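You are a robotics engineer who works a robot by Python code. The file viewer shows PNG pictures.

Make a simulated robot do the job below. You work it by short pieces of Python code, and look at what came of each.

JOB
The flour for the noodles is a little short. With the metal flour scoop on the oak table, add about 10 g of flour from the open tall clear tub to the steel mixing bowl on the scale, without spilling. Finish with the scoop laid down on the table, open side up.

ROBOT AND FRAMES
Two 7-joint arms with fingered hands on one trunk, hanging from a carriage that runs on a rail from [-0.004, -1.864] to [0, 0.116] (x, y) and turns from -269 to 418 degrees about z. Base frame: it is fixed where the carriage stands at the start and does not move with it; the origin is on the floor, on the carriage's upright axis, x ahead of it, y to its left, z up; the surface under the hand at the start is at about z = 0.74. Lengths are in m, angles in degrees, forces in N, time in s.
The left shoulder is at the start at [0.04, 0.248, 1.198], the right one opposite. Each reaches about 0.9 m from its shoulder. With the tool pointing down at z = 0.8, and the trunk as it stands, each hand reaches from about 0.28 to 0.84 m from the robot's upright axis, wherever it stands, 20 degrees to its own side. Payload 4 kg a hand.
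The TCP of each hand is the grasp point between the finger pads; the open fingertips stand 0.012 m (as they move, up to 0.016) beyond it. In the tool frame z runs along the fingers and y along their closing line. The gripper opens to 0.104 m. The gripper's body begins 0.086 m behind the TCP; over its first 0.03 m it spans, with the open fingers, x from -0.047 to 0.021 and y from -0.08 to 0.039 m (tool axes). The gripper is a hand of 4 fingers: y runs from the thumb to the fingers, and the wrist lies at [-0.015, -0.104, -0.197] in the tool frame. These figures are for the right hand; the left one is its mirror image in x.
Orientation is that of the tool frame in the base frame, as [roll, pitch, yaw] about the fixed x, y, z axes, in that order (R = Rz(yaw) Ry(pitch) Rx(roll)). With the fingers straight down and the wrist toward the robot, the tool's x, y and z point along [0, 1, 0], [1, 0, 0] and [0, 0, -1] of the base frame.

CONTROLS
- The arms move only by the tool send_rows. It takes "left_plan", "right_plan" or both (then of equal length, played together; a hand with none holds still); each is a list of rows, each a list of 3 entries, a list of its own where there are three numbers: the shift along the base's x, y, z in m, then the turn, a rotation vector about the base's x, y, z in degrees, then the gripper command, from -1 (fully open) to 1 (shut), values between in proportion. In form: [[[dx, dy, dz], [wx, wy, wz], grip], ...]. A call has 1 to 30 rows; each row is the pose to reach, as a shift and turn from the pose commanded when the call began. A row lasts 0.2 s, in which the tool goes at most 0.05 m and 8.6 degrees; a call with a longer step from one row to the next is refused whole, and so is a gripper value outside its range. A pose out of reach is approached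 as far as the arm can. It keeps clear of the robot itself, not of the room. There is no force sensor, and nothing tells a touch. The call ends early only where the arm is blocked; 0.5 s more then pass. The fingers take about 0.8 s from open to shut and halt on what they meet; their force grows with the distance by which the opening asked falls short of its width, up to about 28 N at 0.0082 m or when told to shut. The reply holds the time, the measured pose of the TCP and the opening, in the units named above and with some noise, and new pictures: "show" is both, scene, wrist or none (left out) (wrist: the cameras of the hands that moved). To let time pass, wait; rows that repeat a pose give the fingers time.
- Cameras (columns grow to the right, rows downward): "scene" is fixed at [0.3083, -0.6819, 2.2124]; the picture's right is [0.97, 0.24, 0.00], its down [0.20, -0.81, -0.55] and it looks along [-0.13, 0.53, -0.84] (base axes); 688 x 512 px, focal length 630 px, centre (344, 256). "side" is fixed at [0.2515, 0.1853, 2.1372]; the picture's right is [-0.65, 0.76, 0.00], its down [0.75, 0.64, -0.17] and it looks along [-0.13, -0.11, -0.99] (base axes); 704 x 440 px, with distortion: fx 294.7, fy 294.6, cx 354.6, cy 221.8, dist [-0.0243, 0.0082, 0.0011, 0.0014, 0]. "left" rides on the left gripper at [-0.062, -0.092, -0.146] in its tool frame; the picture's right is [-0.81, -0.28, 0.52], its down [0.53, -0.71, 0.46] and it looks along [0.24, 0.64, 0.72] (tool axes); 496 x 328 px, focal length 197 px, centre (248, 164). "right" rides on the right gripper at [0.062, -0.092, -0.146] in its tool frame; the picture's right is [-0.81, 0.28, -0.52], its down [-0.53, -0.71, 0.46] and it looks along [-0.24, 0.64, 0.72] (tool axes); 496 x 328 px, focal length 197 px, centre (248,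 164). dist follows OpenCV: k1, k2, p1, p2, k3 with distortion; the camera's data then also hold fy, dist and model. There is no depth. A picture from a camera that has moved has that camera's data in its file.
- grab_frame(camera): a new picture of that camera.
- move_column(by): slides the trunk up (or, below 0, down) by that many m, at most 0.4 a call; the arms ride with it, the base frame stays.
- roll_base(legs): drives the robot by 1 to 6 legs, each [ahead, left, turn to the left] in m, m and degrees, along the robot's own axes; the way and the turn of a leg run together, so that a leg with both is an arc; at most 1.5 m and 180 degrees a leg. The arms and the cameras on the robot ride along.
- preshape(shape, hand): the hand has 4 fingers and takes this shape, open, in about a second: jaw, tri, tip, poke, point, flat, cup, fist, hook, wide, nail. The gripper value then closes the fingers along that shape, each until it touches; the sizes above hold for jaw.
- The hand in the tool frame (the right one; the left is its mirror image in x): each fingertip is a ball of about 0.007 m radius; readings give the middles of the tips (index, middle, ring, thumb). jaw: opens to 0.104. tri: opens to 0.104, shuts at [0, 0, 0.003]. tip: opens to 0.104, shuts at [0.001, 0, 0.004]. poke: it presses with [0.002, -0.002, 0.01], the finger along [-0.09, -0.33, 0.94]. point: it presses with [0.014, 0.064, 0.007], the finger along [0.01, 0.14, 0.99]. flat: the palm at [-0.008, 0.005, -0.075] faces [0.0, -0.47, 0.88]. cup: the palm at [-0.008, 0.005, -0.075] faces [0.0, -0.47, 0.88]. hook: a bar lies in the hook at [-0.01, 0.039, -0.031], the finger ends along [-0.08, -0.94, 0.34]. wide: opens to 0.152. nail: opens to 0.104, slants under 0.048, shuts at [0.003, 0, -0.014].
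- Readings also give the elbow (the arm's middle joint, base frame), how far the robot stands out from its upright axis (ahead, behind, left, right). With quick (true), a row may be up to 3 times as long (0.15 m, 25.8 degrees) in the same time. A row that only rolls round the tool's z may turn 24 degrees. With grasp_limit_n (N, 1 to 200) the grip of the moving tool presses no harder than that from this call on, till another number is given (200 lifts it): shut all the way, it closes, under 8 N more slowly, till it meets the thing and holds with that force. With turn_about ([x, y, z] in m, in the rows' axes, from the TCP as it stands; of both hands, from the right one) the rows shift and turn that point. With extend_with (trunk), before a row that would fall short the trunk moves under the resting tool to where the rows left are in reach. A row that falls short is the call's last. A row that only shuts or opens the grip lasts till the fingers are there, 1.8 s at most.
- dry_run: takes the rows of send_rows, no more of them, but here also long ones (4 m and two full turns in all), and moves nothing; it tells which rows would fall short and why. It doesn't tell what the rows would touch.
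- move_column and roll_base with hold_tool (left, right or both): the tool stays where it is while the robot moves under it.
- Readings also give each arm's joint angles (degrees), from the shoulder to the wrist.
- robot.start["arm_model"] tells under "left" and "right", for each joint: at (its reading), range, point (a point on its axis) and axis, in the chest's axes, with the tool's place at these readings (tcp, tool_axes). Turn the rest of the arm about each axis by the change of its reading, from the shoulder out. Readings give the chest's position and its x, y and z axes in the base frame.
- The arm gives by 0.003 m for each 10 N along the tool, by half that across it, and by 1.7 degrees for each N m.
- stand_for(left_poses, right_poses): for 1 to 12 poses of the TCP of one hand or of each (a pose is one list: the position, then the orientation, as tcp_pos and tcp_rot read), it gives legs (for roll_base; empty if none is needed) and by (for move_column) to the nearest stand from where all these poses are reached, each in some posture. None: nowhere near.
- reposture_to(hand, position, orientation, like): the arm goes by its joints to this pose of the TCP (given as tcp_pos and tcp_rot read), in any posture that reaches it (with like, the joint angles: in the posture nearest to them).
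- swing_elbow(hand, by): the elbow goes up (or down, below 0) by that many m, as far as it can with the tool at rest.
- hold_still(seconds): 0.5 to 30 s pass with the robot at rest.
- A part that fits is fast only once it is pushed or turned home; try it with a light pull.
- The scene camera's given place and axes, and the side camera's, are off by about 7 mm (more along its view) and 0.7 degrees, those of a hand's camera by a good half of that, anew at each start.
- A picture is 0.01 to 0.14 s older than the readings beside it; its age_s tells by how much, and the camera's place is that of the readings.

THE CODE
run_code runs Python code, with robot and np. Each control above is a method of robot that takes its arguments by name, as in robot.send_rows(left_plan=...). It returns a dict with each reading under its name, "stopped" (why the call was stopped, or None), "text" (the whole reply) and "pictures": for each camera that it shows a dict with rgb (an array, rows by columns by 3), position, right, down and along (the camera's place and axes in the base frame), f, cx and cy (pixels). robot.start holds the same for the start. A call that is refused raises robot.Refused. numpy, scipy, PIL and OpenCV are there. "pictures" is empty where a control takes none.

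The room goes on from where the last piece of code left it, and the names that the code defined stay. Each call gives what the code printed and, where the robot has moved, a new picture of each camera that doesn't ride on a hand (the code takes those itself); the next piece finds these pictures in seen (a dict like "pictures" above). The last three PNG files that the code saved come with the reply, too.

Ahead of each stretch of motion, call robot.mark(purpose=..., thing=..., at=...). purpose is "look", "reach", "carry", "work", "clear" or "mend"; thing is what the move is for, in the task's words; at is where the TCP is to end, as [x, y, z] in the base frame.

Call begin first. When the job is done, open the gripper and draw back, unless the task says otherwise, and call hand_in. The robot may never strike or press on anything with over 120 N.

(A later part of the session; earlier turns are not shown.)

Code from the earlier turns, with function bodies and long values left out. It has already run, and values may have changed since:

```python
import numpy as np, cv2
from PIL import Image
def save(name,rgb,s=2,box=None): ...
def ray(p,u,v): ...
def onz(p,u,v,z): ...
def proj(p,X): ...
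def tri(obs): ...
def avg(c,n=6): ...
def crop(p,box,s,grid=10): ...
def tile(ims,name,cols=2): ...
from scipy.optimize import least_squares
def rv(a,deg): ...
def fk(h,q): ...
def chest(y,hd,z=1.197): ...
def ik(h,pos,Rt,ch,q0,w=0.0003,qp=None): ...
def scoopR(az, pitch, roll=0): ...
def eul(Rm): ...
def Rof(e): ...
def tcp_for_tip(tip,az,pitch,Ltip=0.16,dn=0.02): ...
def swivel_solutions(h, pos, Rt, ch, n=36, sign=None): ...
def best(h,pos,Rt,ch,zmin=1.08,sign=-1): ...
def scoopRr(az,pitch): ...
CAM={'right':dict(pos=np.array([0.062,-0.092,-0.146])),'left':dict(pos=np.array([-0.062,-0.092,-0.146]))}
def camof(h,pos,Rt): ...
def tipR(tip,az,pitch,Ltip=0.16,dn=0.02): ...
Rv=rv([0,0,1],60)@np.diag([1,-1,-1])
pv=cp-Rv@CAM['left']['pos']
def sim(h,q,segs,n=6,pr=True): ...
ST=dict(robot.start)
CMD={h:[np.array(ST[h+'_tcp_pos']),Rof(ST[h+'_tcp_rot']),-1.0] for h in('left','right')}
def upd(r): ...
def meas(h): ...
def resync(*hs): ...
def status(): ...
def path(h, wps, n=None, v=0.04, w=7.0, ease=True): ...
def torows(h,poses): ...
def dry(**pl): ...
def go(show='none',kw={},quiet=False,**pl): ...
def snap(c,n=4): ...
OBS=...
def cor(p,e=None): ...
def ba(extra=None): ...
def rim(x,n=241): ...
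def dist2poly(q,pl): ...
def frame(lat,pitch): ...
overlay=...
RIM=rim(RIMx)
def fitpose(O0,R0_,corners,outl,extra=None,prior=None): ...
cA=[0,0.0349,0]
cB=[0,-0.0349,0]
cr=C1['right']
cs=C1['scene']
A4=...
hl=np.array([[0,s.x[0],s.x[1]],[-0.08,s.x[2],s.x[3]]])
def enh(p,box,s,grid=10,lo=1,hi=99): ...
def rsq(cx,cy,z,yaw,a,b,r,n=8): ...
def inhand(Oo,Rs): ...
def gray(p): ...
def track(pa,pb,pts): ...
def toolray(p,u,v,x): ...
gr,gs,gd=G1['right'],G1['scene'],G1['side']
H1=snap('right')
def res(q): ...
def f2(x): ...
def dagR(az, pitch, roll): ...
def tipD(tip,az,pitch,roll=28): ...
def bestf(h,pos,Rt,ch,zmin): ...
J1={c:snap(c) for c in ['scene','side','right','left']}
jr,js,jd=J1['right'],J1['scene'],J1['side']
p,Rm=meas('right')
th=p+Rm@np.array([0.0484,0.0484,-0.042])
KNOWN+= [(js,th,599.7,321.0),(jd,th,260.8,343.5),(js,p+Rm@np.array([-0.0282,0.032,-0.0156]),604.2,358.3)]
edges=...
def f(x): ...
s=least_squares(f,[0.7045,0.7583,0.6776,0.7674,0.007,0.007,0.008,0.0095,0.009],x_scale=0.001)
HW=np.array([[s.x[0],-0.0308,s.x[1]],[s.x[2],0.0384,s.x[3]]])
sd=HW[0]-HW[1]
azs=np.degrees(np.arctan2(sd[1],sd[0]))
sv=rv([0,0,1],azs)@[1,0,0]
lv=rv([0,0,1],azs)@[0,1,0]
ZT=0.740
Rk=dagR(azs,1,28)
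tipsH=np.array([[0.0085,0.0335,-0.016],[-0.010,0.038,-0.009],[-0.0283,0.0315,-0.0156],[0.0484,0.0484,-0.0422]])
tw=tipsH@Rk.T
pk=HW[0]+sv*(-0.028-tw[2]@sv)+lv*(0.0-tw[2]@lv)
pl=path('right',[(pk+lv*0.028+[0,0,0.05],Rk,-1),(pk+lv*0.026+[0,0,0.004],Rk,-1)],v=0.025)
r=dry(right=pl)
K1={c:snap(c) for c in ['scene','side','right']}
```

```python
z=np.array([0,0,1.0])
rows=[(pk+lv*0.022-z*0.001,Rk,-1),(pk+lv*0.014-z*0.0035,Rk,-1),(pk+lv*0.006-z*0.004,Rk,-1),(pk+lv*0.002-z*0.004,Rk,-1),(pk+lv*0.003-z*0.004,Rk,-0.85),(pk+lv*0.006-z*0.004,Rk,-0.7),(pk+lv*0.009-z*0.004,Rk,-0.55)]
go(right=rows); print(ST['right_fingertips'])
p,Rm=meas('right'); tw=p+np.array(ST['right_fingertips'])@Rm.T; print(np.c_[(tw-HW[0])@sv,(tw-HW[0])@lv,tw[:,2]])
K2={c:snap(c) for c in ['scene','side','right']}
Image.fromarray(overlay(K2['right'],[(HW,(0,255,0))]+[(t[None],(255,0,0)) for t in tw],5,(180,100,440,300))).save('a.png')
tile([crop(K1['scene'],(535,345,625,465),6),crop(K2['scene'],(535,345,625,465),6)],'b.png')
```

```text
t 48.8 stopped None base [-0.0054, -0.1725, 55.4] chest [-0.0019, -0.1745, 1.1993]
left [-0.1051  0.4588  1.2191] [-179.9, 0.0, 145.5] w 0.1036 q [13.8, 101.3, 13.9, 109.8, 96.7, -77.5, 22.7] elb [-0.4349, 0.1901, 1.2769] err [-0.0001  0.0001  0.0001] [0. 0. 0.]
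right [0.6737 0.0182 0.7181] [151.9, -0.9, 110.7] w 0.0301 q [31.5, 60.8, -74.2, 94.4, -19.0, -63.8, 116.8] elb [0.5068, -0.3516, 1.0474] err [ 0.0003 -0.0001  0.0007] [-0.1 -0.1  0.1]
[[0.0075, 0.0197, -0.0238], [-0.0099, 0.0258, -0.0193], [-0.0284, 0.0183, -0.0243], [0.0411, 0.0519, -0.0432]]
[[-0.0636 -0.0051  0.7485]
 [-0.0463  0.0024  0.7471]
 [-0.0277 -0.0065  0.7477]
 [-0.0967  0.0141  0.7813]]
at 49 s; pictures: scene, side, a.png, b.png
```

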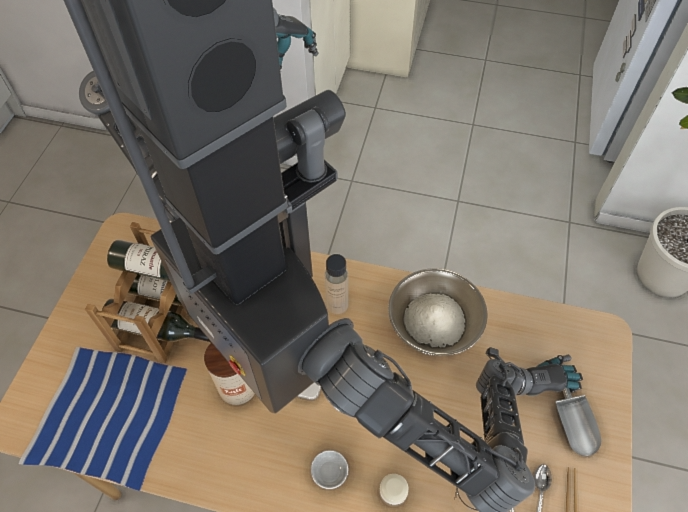

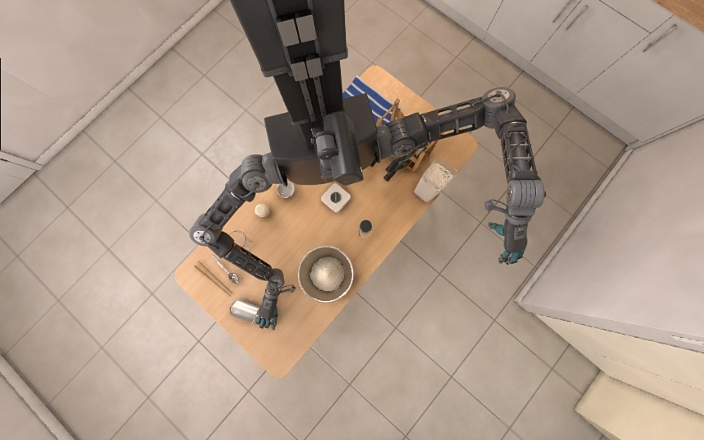

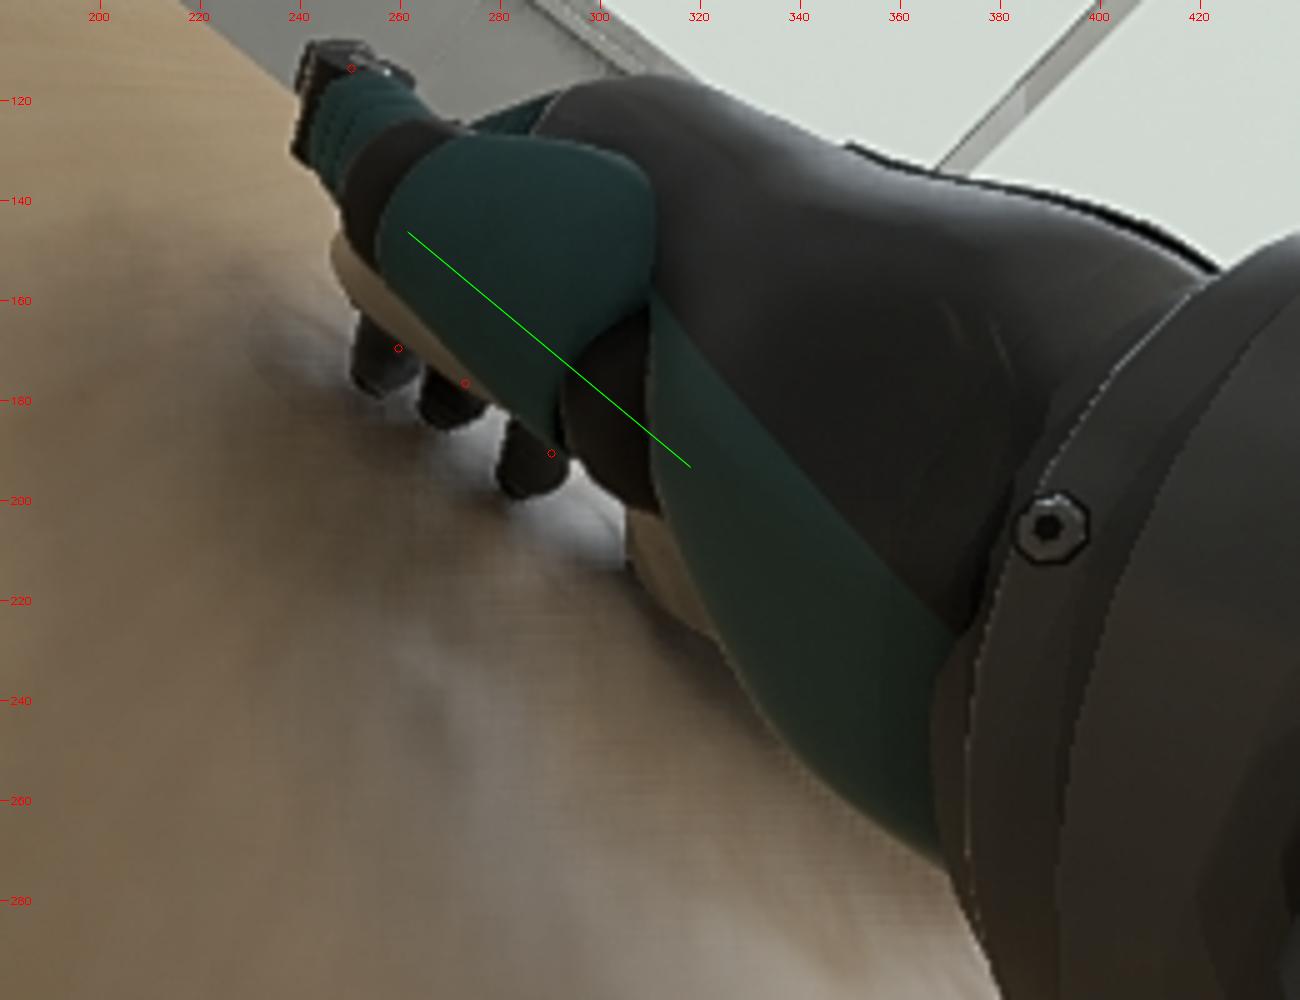

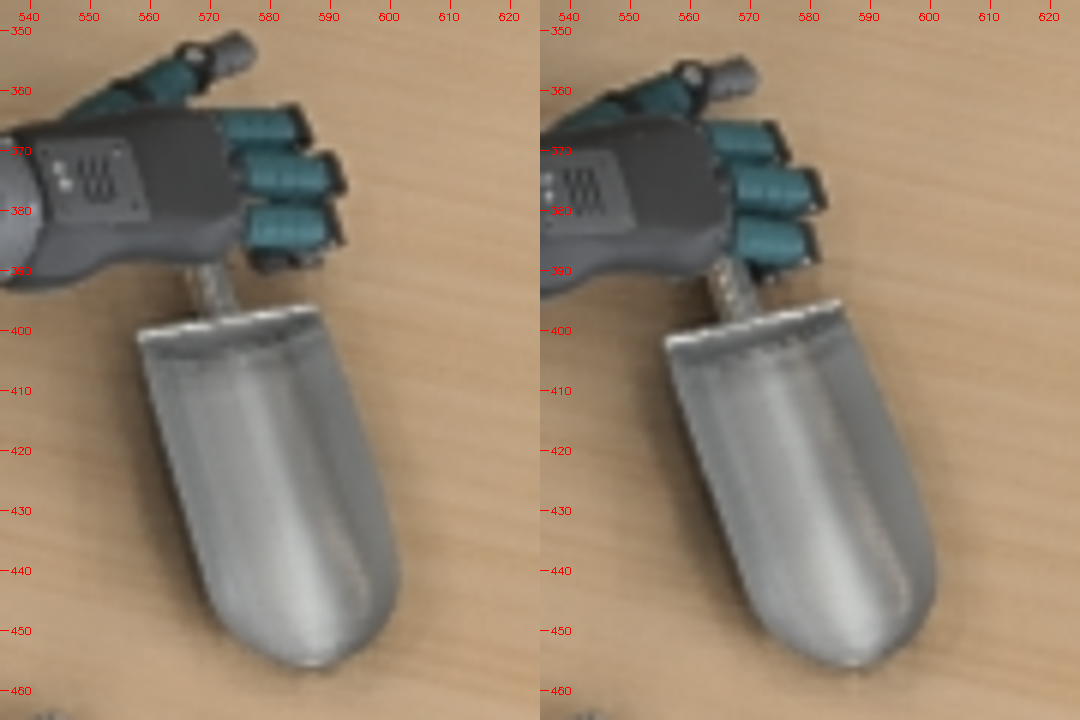

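```python
rows=[(pk+lv*0.010-z*0.004,Rk,-0.35),(pk+lv*0.012-z*0.0035,Rk,-0.15),(pk+lv*0.014-z*0.003,Rk,0.05),(pk+lv*0.016-z*0.002,Rk,0.3),(pk+lv*0.017-z*0.001,Rk,0.6),(pk+lv*0.017,Rk,1.0),(pk+lv*0.017+z*0.001,Rk,1.0)]
go(right=rows); print(ST['right_fingertips'])
K3={c:snap(c) for c in ['scene','side','right']}
Image.fromarray(overlay(K3['right'],[],5,(180,100,440,300))).save('a.png')
tile([crop(K3['scene'],(535,345,625,465),6),crop(K3['side'],(222,285,292,345),9)],'b.png')
```

```text
t 50.9 stopped None base [-0.0054, -0.1725, 55.4] chest [-0.002, -0.1747, 1.1993]
left [-0.1052  0.4586  1.219 ] [-179.9, 0.0, 145.5] w 0.1036 q [13.8, 101.4, 13.9, 109.8, 96.7, -77.5, 22.7] elb [-0.4349, 0.1901, 1.2769] err [-0.0002 -0.0001  0.    ] [0. 0. 0.]
right [0.6806 0.0198 0.7222] [152.0, -0.9, 110.6] w 0.0153 q [32.0, 60.9, -73.6, 93.7, -18.3, -62.9, 116.1] elb [0.509, -0.349, 1.0481] err [-0.0003 -0.0013 -0.0002] [-0.1 -0.   0. ]
[[0.0072, 0.0078, -0.0391], [-0.0103, 0.0117, -0.035], [-0.0279, 0.006, -0.0364], [0.039, 0.0535, -0.0432]]
at 51 s; pictures: scene, side, a.png, b.png
```

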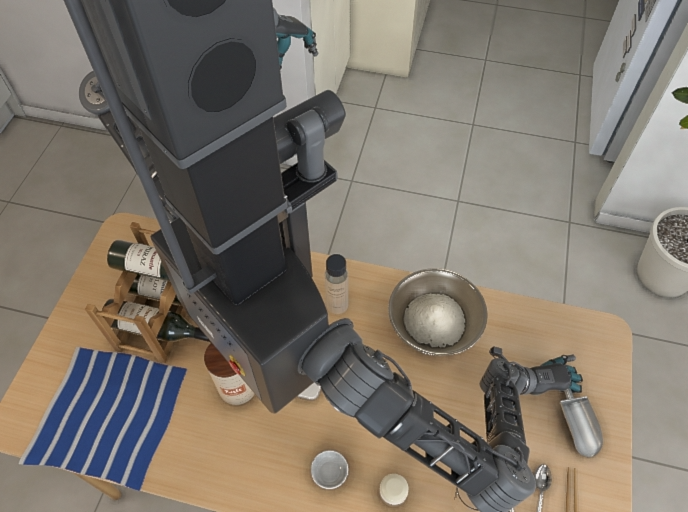

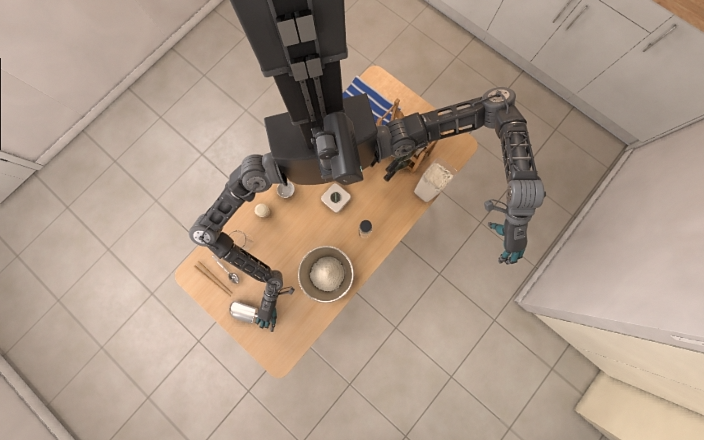

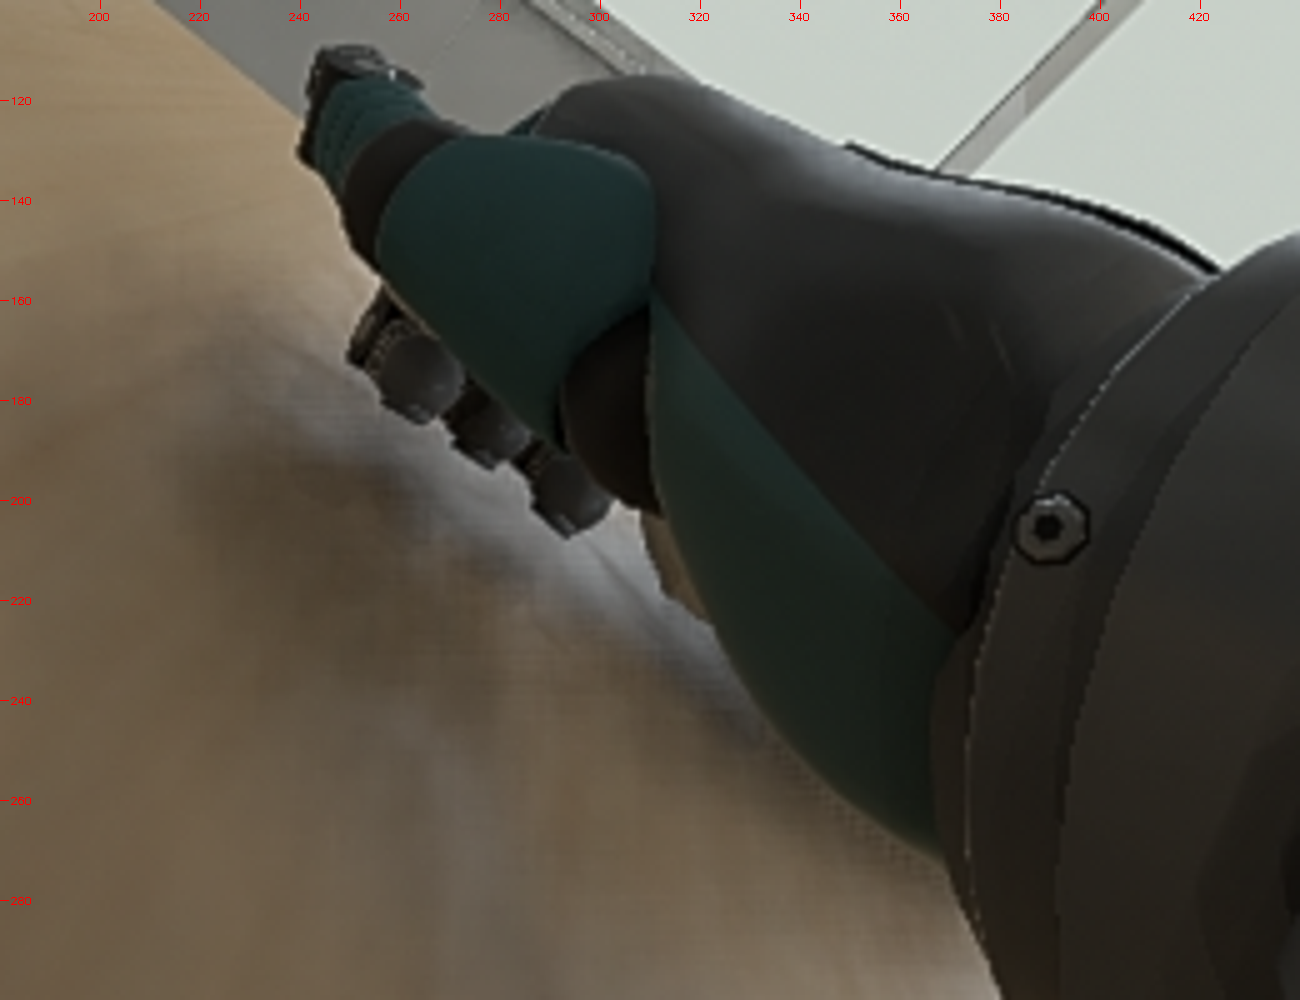

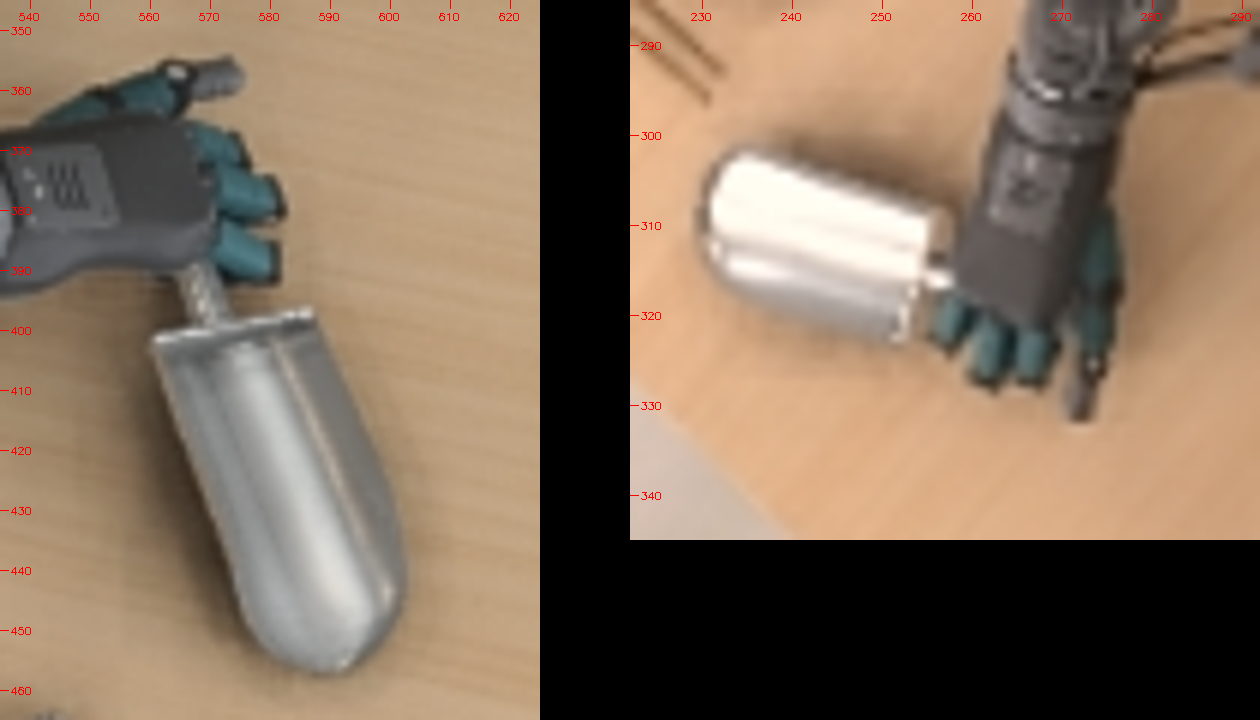

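```python
p,Rm,_=CMD['right']
robot.mark(purpose='carry',thing='metal flour scoop',at=list(map(float,p+z*0.035)))
go(right=path('right',[(p+z*0.035,Rm,1.0)],n=8)); print(ST['right_fingertips'])
K4={c:snap(c,8) for c in ['scene','side','right']}
tile([crop(K4['scene'],(545,375,625,470),8),crop(K4['side'],(218,290,278,340),12)],'b.png')
```

```text
t 53.0 stopped None base [-0.0054, -0.1725, 55.4] chest [-0.002, -0.1747, 1.1992]
left [-0.1052  0.4586  1.219 ] [-179.9, 0.0, 145.5] w 0.1036 q [13.8, 101.4, 13.9, 109.8, 96.7, -77.4, 22.7] elb [-0.4349, 0.1901, 1.2769] err [-0.0002 -0.0001  0.    ] [0. 0. 0.]
right [0.6802 0.0204 0.7589] [151.8, -1.2, 110.7] w 0.0028 q [34.6, 65.0, -73.9, 100.0, -14.7, -64.9, 113.5] elb [0.515, -0.3607, 1.0686] err [-0.0007 -0.0007  0.0015] [ 0.3 -0.1  0.1]
[[0.0062, 0.0017, -0.0518], [-0.0112, 0.0007, -0.0488], [-0.027, -0.0009, -0.0521], [0.0493, 0.0486, -0.0419]]
at 53 s; pictures: scene, side, b.png
```

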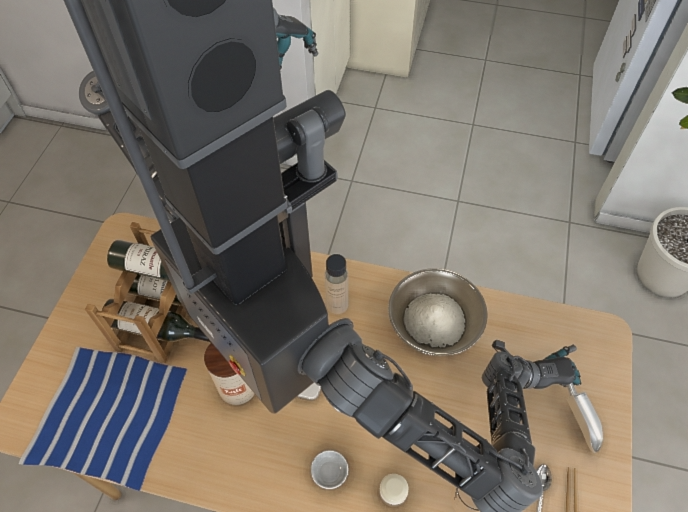

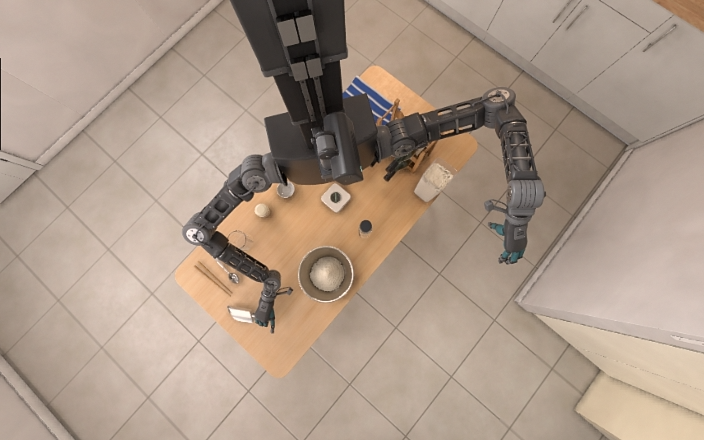

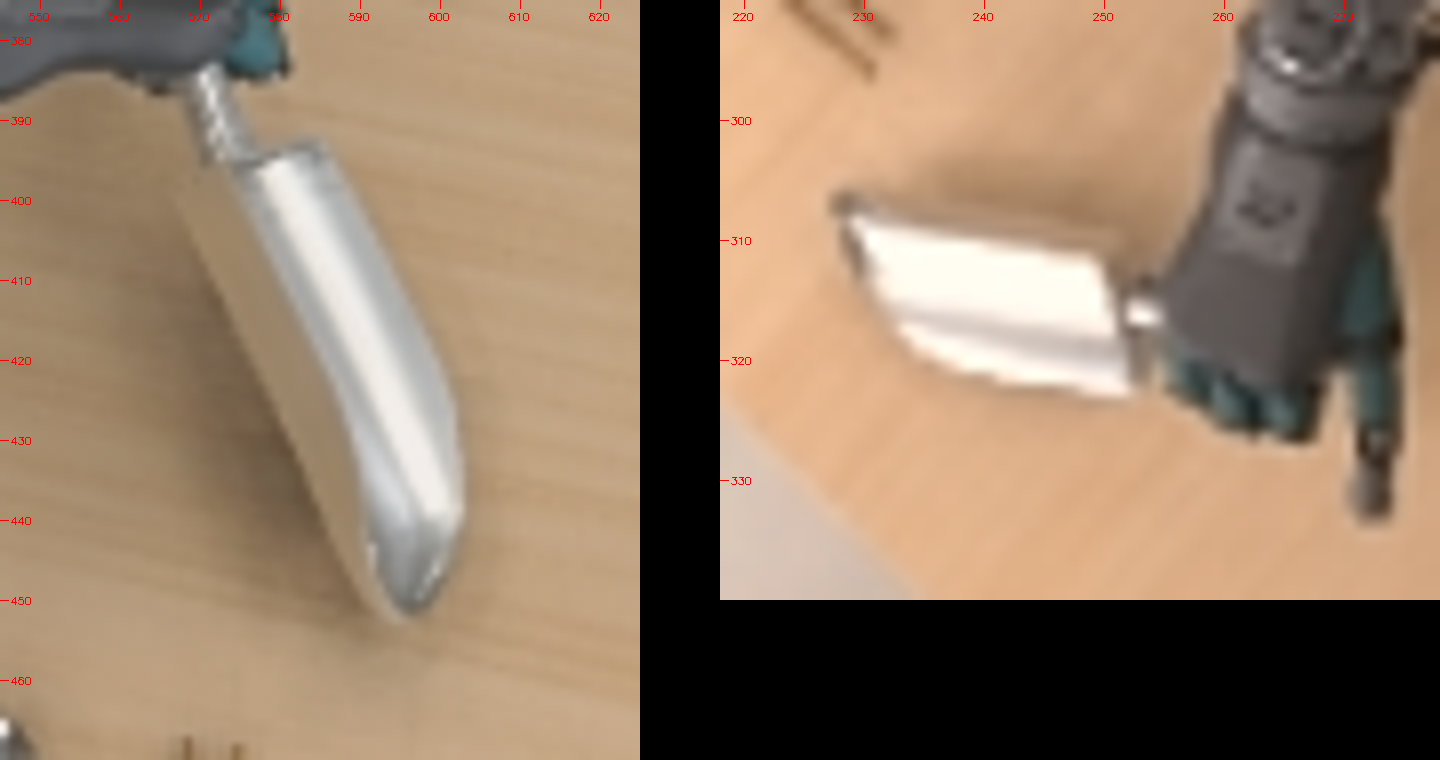

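```python
ks,kd=K4['scene'],K4['side']
O4,Rs4=fitpose(np.array([0.715,-0.03,0.81]),rv([0,0,1],-66)@rv([1,0,0],-55),[(ks,cB,(576,396.3)),(ks,cA,(584.7,392.3)),(kd,cB,(249.5,311.2)),(kd,cA,(252.5,323))],
 [(ks,[(590,402),(596,413),(601,424),(603,433),(603,441),(600,449),(597,452),(594,450),(591,442),(589,430),(585,418),(580,406)]),
  (kd,[(240,310),(232,308.5),(227.5,306.3),(228.3,311),(231,316.5),(235,320.3),(243,322.2)])])
print(O4,eul(Rs4))
def inhandD(Oo,Rs):
    p,Rm=meas('right'); Oh=Rm.T@(Oo-p); Rh=Rm.T@Rs
    print('O in tool',Oh,'hand needs (roll,pitch,yaw) for a level scoop',eul(Rh.T@np.diag([-1.,1,-1])).round(1),'tip',Oh+Rh@RIM[120],'handle',Oh+hl@Rh.T); return Oh,Rh
hl=np.array([[0,0,-0.0145],[-0.076,0,-0.0065]])
OH,RH=inhandD(O4,Rs4)
tile([overlay(ks,[(O4+RIM@Rs4.T,(255,0,0)),(O4+hl@Rs4.T,(0,255,0))],8,(545,375,625,470)),overlay(kd,[(O4+RIM@Rs4.T,(255,0,0)),(O4+hl@Rs4.T,(0,255,0))],12,(218,290,278,340))],'b.png')
Image.fromarray(overlay(K4['right'],[(O4+RIM@Rs4.T,(255,0,0)),(O4+hl@Rs4.T,(0,255,0))],4,(180,100,480,328))).save('a.png')
```

```text
res [-1.3 -0.2  1.4  0.3 -0.8  0.9 -0.2  0.   0.5  0.1 -0.3 -0.2 -0.1  0.  -0.  -0.7 -1.1 -0.3  0.3  1.  -0.2  0.4 -0.3 -0.5 -0.7 -1.2 -0.8]
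[ 0.7088 -0.037   0.811 ] [-41.7446  10.5077 -55.9409]
O in tool [-0.0627  0.0309 -0.044 ] hand needs (roll,pitch,yaw) for a level scoop [ 71.    2.1 -16.1] tip [-0.1873  0.0205 -0.0027] handle [[-0.0632  0.0172 -0.0393]
 [ 0.0101  0.0154 -0.0609]]
at 53 s; pictures: b.png, a.png
```

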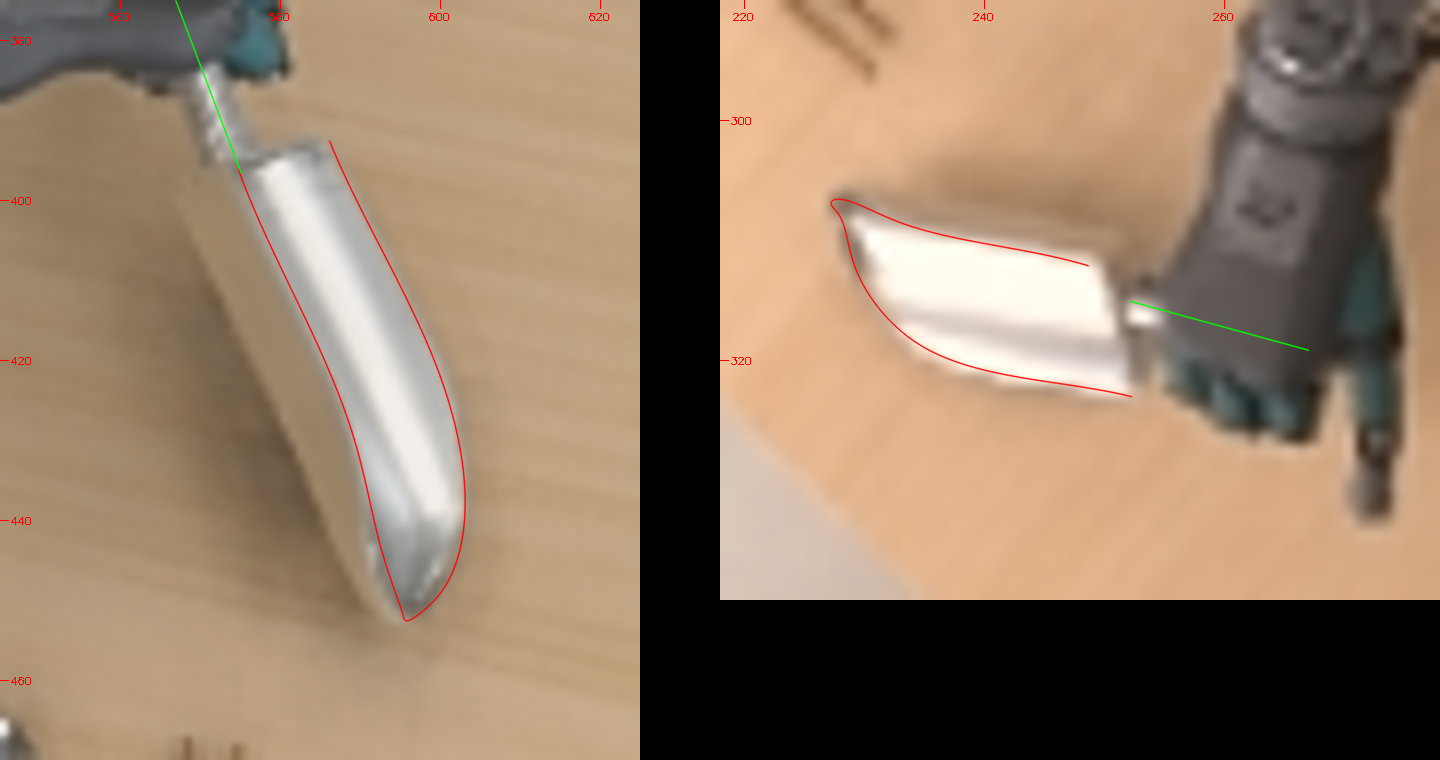

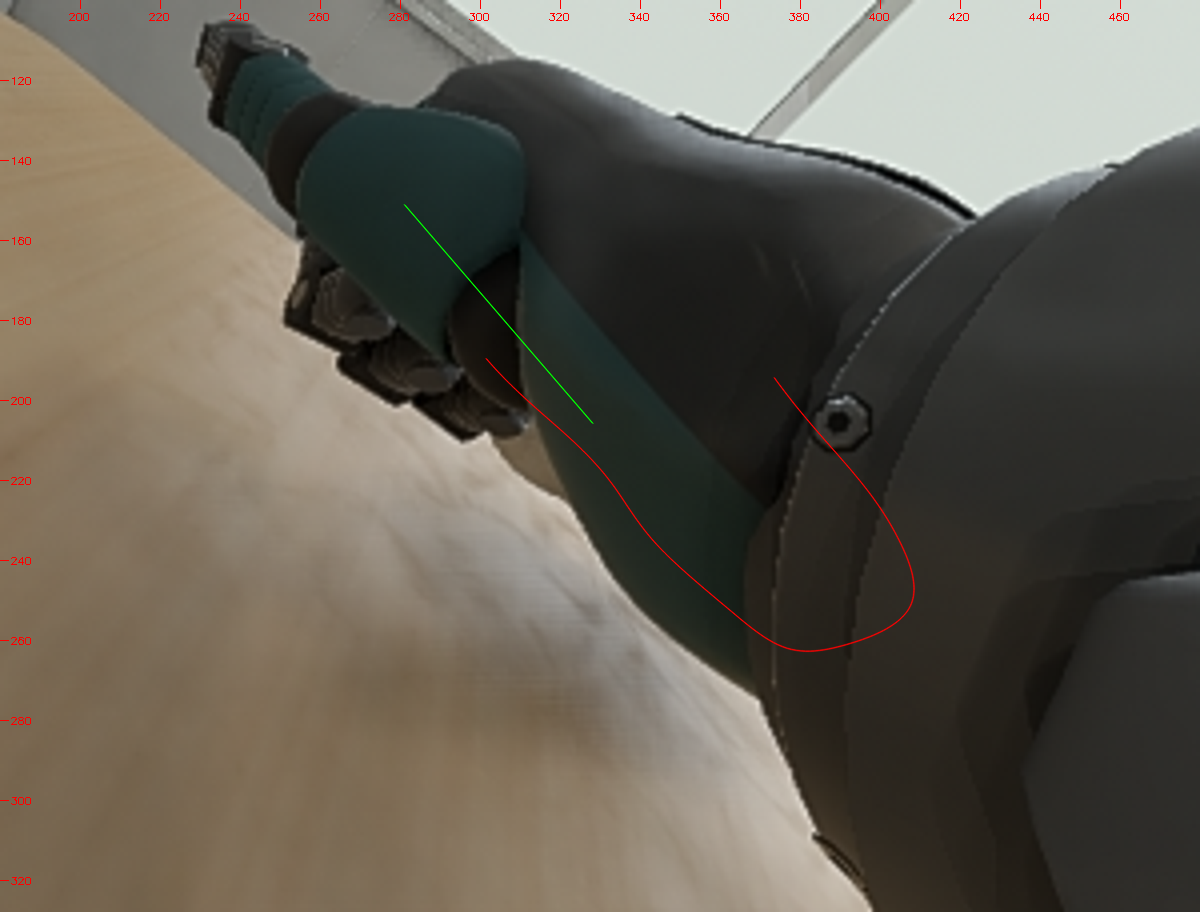

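```python
TIPL=RIM[120]*[1,0,1]
def hand_for(tip,az,pitch,roll=0):
    Rs=rv([0,0,1],az)@rv([0,1,0],pitch)@rv([1,0,0],roll); Rt=Rs@RH.T
    return np.array(tip)-Rs@TIPL-Rt@OH,Rt
def bests(pos,Rt,ch,zmin,n=24):
    s=[(q,min(m,-q[5]-10),e) for q,m,e in swivel_solutions('right',pos,Rt,ch,n,-1) if e[2]>zmin and q[2]<30]
    return max(s,key=lambda x:x[1]) if s else (None,-1,None)
WL=np.array([-0.015,-0.104,-0.197])
for nm,tip,az,pts_ in [('tub',[-0.264,0.22],90,[(-5,1.08),(28,0.96),(45,0.925)]),('bowl',[0.35,0.09],60,[(0,0.93),(25,0.88),(50,0.86)])]:
    for pt,zz in pts_:
        p,Rt=hand_for(tip+[zz],az,pt); print(nm,pt,'tcp',p.round(3),'wrist',(p+Rt@WL).round(3),'cam',(p+Rt@CAM['right']['pos']).round(3))
print('tub')
for az in [0,90]:
  res_=[]
  for y in [-0.175,-0.3,-0.45]:
    for hd in [70,90,110,130,150]:
        ch=chest(y,hd,1.2)
        bs=[bests(*hand_for([-0.264,0.2,zz],az,pt),ch,1.0) for pt,zz in [(-10,1.08),(28,0.96),(52,0.93)]]
        res_.append((min(b[1] for b in bs),y,hd,bs))
  res_.sort(key=lambda r:-r[0])
  for r in res_[:6]:
    if r[0]>0: print(az,round(r[0]),r[1:3],[b[0].round() for b in r[3]],[b[2].round(2) for b in r[3]][1])
print('bowl')
for y in [-0.05,-0.175,-0.3]:
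    for hd in [10,30,50]:
        ch=chest(y,hd)
        mb={az:round(min(bests(*hand_for([0.35,0.09,zz],az,pt),ch,0.97)[1] for pt,zz in [(0,0.93),(25,0.88),(50,0.86)])) for az in (0,30,60,90,120)}
        print(y,hd,mb,round(best('left',pv,Rv,ch,1.0,-1)[1]))
```

```text
tub -5 tcp [-0.312  0.04   1.051] wrist [-0.097 -0.004  1.012] cam [-0.167 -0.064  1.004]
tub 28 tcp [-0.312  0.053  1.034] wrist [-0.097 -0.005  1.025] cam [-0.167 -0.06   1.051]
tub 45 tcp [-0.312  0.082  1.044] wrist [-0.097  0.024  1.053] cam [-0.167 -0.021  1.094]
bowl 0 tcp [ 0.217 -0.043  0.917] wrist [ 0.38  -0.192  0.882] cam [ 0.289 -0.21   0.879]
bowl 25 tcp [ 0.223 -0.033  0.945] wrist [ 0.381 -0.191  0.933] cam [ 0.292 -0.205  0.956]
bowl 50 tcp [0.245 0.004 0.991] wrist [ 0.403 -0.153  1.005] cam [ 0.321 -0.154  1.049]
tub
0 7 (-0.45, 150) [array([ 54.,   5., -33.,  40., -81., -90.,  84.]), array([ 54.,   1., -20.,  42., -82., -95., 115.]), array([  50.,   15.,  -34.,   66.,  -57., -108.,  126.])] [-0.16 -0.08  1.03]
90 24 (-0.3, 110) [array([  76.,   20., -113.,  116.,  -64.,  -59.,  119.]), array([  80.,   20., -111.,  120.,  -40.,  -62.,  142.]), array([ 69.,  28., -91., 120., -19., -47., 139.])] [0.2  0.14 1.13]
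90 23 (-0.3, 90) [array([  73.,    3., -110.,  103.,  -72.,  -46.,  131.]), array([ 65.,   6., -99., 107., -44., -39., 135.]), array([ 69.,   7., -92., 105., -16., -33., 137.])] [0.25 0.03 1.06]
90 22 (-0.175, 90) [array([  63.,   -1., -111.,  114.,  -65.,  -52.,  107.]), array([  54.,    1., -102.,  118.,  -43.,  -51.,  117.]), array([ 59.,   2., -93., 119., -19., -50., 126.])] [0.22 0.12 1.  ]
90 21 (-0.45, 130) [array([  71.,   54., -103.,  116.,  -76.,  -50.,  134.]), array([ 51.,  55., -77., 120., -49., -39., 139.]), array([ 50.,  57., -64., 118., -16., -31., 135.])] [0.25 0.03 1.07]
90 15 (-0.45, 110) [array([ 71.,  28., -99.,  98., -84., -40., 144.]), array([ 60.,  29., -84., 103., -50., -28., 141.]), array([ 78.,  31., -93.,  99., -25., -25., 156.])] [ 0.26 -0.04  1.06]
90 15 (-0.175, 110) [array([  77.,    4., -120.,  123.,  -55.,  -78.,  106.]), array([  81.,    3., -117.,  126.,  -35.,  -84.,  136.]), array([  87.,   11., -110.,  129.,  -18.,  -75.,  155.])] [0.1  0.24 1.13]
bowl
-0.05 10 {0: 5, 30: 5, 60: 10, 90: 4, 120: -1} 35
-0.05 30 {0: -1, 30: -1, 60: 10, 90: 8, 120: -1} 51
-0.05 50 {0: -1, 30: -1, 60: 0, 90: 11, 120: -1} 40
-0.175 10 {0: 24, 30: 3, 60: 12, 90: 7, 120: -1} 51
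-0.175 30 {0: 16, 30: 9, 60: 9, 90: 4, 120: -1} 66
-0.175 50 {0: 6, 30: -1, 60: 7, 90: 10, 120: -1} 34
-0.3 10 {0: 3, 30: 5, 60: 19, 90: 3, 120: -1} 57
-0.3 30 {0: 20, 30: 19, 60: 14, 90: 13, 120: -1} 39
-0.3 50 {0: 26, 30: 15, 60: 5, 90: 7, 120: -1} -1
at 53 s; pictures: none, as the robot has not moved
```

```python
chn=lambda: (np.array(ST['chest position']),np.array(ST['chest axes']).T)
def simpath(h,pl,step=2,ch=None,q=None):
    q=np.array(ST[h+'_joint angles']) if q is None else q; ch=ch or chn()
    for i,(p,Rm,g) in enumerate(pl):
        q,e,m,pts_=ik(h,p,Rm,ch,q)
        if i%step==step-1 or i==len(pl)-1: print(i,q.round(),round(e,3),round(m),'elb',pts_[3].round(2),'wr',pts_[5].round(2),'cam',(p+Rm@CAM[h]['pos']).round(2))
    return q
p,Rm,_=CMD['right']
p1,R1=hand_for([0.76,-0.10,0.86],-48,5,-28)
p2,R2=hand_for([0.74,-0.02,0.96],-20,-3)
pl=path('right',[(p1,R1,1),(p2,R2,1)],v=0.03,w=5); simpath('right',pl)
r=dry(right=pl)
```

```text
1 [ 35.  65. -74. 102. -17. -67. 113.] 0.0 42 elb [ 0.51 -0.36  1.07] wr [ 0.51 -0.06  0.89] cam [0.51 0.03 0.86]
3 [ 37.  66. -74. 106. -25. -71. 112.] 0.0 38 elb [ 0.52 -0.36  1.08] wr [ 0.49 -0.05  0.91] cam [0.49 0.04 0.88]
5 [ 36.  68. -75. 110. -35. -70. 115.] 0.0 34 elb [ 0.52 -0.37  1.08] wr [ 0.48 -0.06  0.92] cam [0.48 0.03 0.9 ]
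7 [ 36.  70. -75. 113. -46. -69. 120.] 0.0 31 elb [ 0.52 -0.38  1.09] wr [ 0.47 -0.07  0.92] cam [0.46 0.02 0.91]
9 [ 35.  72. -77. 114. -57. -68. 126.] 0.0 30 elb [ 0.52 -0.39  1.1 ] wr [ 0.47 -0.09  0.92] cam [0.45 0.   0.91]
11 [ 35.  72. -78. 113. -69. -68. 132.] 0.0 31 elb [ 0.52 -0.39  1.1 ] wr [ 0.47 -0.1   0.91] cam [ 0.44 -0.01  0.9 ]
13 [ 34.  72. -79. 112. -74. -69. 135.] 0.0 32 elb [ 0.52 -0.39  1.1 ] wr [ 0.47 -0.1   0.9 ] cam [ 0.44 -0.01  0.89]
every row is in reach
right fingertips at the last pose, as now bent (base frame): [[0.553, 0.052, 0.956], [0.567, 0.043, 0.955], [0.58, 0.031, 0.953], [0.532, 0.097, 0.996]]
at 53 s; pictures: scene, side
```

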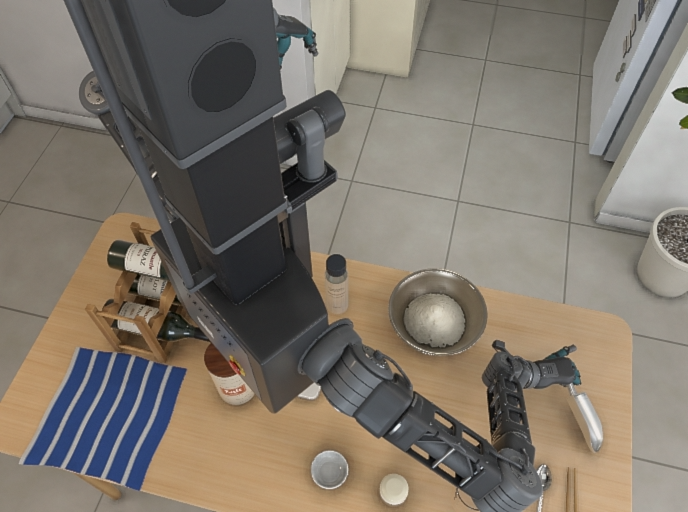

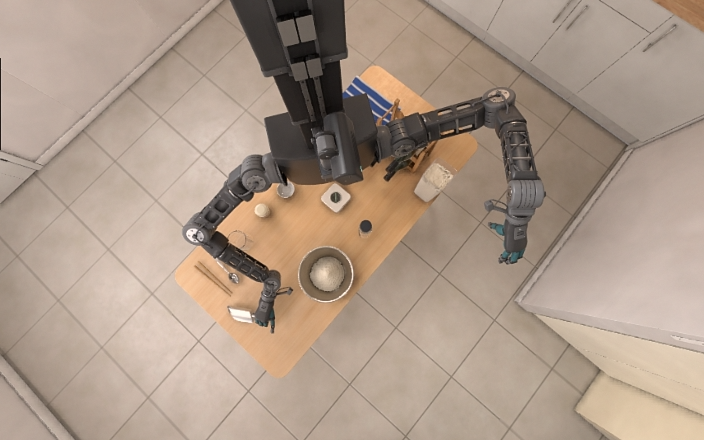

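```python
p1,R1=hand_for([0.76,-0.10,0.88],-48,5,-28)
p2,R2=hand_for([0.74,-0.02,0.98],-20,-3)
pl=path('right',[(p1,R1,1),(p2,R2,1)],v=0.03,w=5)
robot.mark(purpose='carry',thing='metal flour scoop',at=list(map(float,p2)))
go(right=pl); print(ST['right_fingertips'])
M1={c:snap(c,8) for c in ['scene','side','right']}
def scoopW():
    p,Rm=meas('right'); return p+Rm@OH,Rm@RH
def show_scoop(ps,name,Oo=None,Rs=None,size=650,extra=[]):
    if Oo is None: Oo,Rs=scoopW()
    ims=[]
    for p in ps:
        X=np.vstack([Oo+RIM@Rs.T,Oo+hl@Rs.T]); uv=proj(cor(p),X); c=(uv.min(0)+uv.max(0))/2; r_=int(np.ptp(uv,axis=0).max()*0.62)+3
        box=(int(c[0])-r_,int(c[1])-r_,int(c[0])+r_,int(c[1])+r_)
        ims+= [overlay(p,[(Oo+RIM@Rs.T,(255,0,0)),(Oo+hl@Rs.T,(0,255,0))]+extra,size/(2*r_),box),crop(p,box,size/(2*r_),10)]
    tile(ims,name,2)
show_scoop([M1['scene'],M1['side']],'a.png')
```

```text
t 56.5 stopped None base [-0.0054, -0.1725, 55.4] chest [-0.0009, -0.176, 1.1994]
left [-0.1053  0.4585  1.219 ] [-179.9, 0.0, 145.5] w 0.1036 q [13.6, 101.6, 14.1, 109.6, 97.0, -77.4, 22.6] elb [-0.4349, 0.1901, 1.2769] err [-0.0003 -0.0002  0.    ] [0. 0. 0.]
right [0.5863 0.0884 0.9592] [108.2, 1.0, 144.1] w 0.0002 q [33.7, 74.2, -76.2, 115.7, -72.4, -67.4, 132.9] elb [0.5146, -0.3968, 1.1031] err [-0.0003  0.0014  0.002 ] [-0.2 -0.2  0.2]
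[[0.0065, -0.0059, -0.0615], [-0.0096, -0.0085, -0.0673], [-0.0265, -0.0067, -0.0702], [0.0523, 0.0475, -0.0423]]
at 56 s; pictures: scene, side, a.png
```

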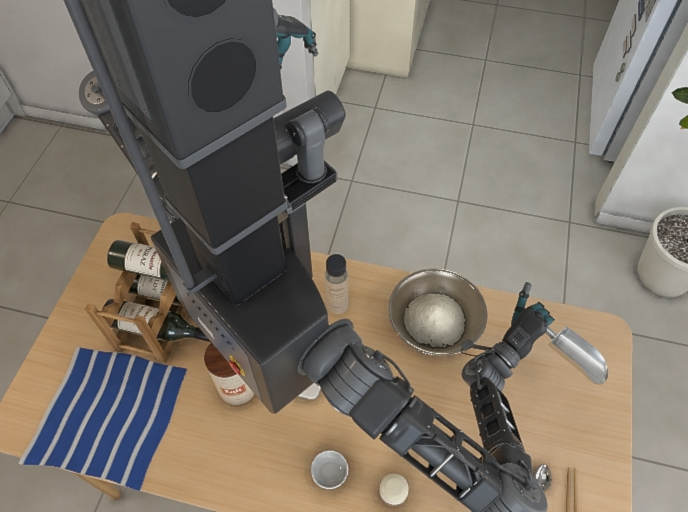

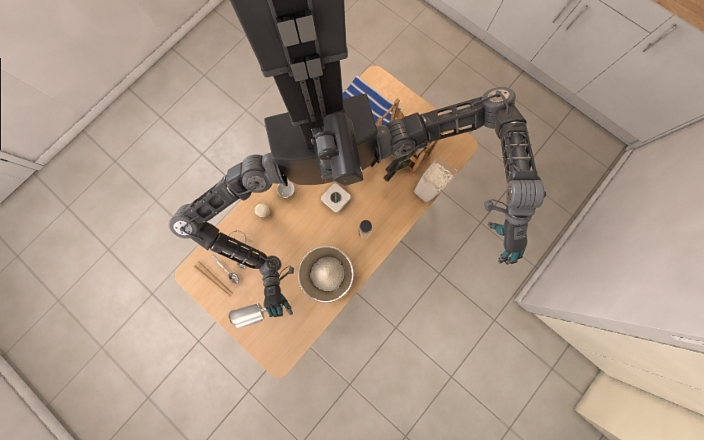

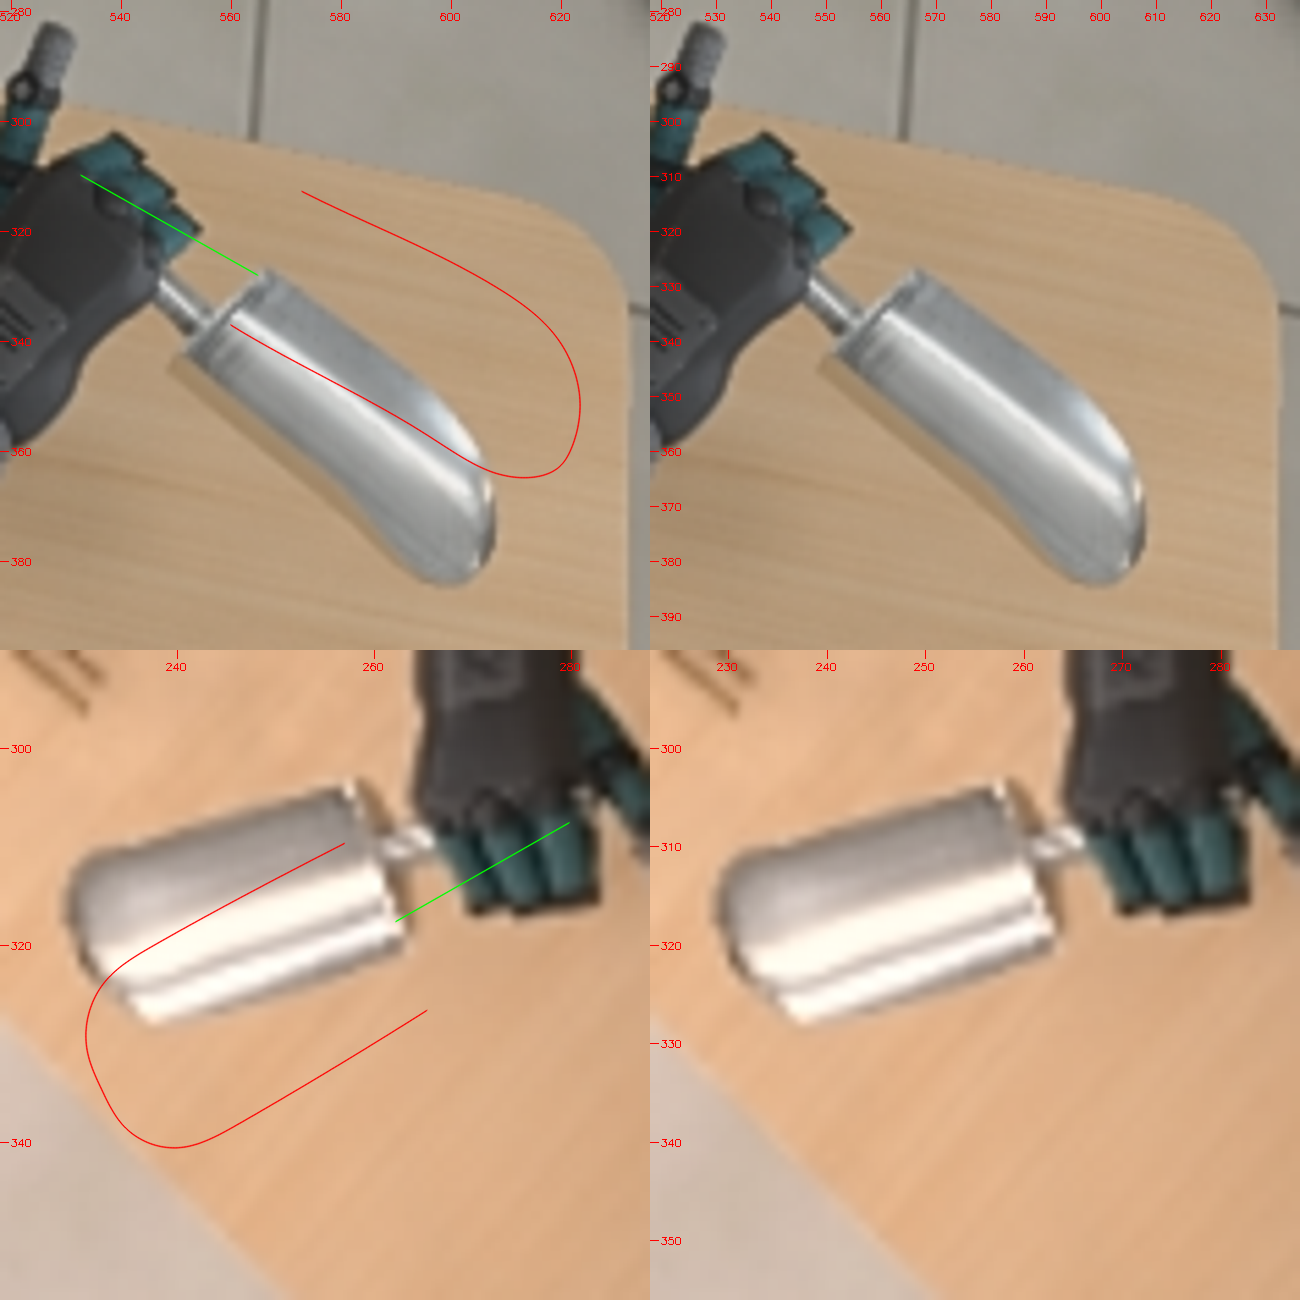

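```python
ms,md=M1['scene'],M1['side']
Oo,Rs=scoopW()
O5,Rs5=fitpose(Oo+[-0.01,-0.025,0],rv([0,0,1],-33)@rv([1,0,0],-20),[(ms,cB,(551.5,341.7)),(ms,cA,(566.7,326.7)),(md,cB,(257.3,303.5)),(md,cA,(262.8,320.5))],
 [(ms,[(578,335),(590,344),(600,353),(606,362.5),(608.2,372),(607,379),(603,383.5),(599,384.5),(594,382),(587,374.5),(579,364),(565,352)]),
  (md,[(248,306),(238,309.3),(232,311),(229.3,314),(229,318),(231,322),(234.5,326),(238,328),(245,326.3),(254,323.3)])])
print(O5,eul(Rs5)); OH,RH=inhandD(O5,Rs5)
show_scoop([ms,md],'a.png')
Image.fromarray(overlay(M1['right'],[(O5+RIM@Rs5.T,(255,0,0)),(O5+hl@Rs5.T,(0,255,0))],4,(180,100,480,328))).save('b.png')
```

```text
res [ 0.5  0.1  1.  -0.  -0.3  0.4  0.3  0.1  0.1 -0.2 -0.5 -0.  -0.  -0.3  0.2 -1.2 -1.1 -0.3  1.1  1.  -0.2  0.4  0.4  0.3 -0.5 -0.1 -0.1 -0.8  0.   0.3]
[0.6088 0.0069 0.9911] [-17.5248   0.4383 -32.376 ]
O in tool [-0.0665  0.0127 -0.0598] hand needs (roll,pitch,yaw) for a level scoop [89.3 -0.3 -3.8] tip [-0.1949 -0.0158 -0.0509] handle [[-0.0664 -0.0018 -0.0596]
 [ 0.0093  0.0066 -0.0647]]
at 56 s; pictures: a.png, b.png
```

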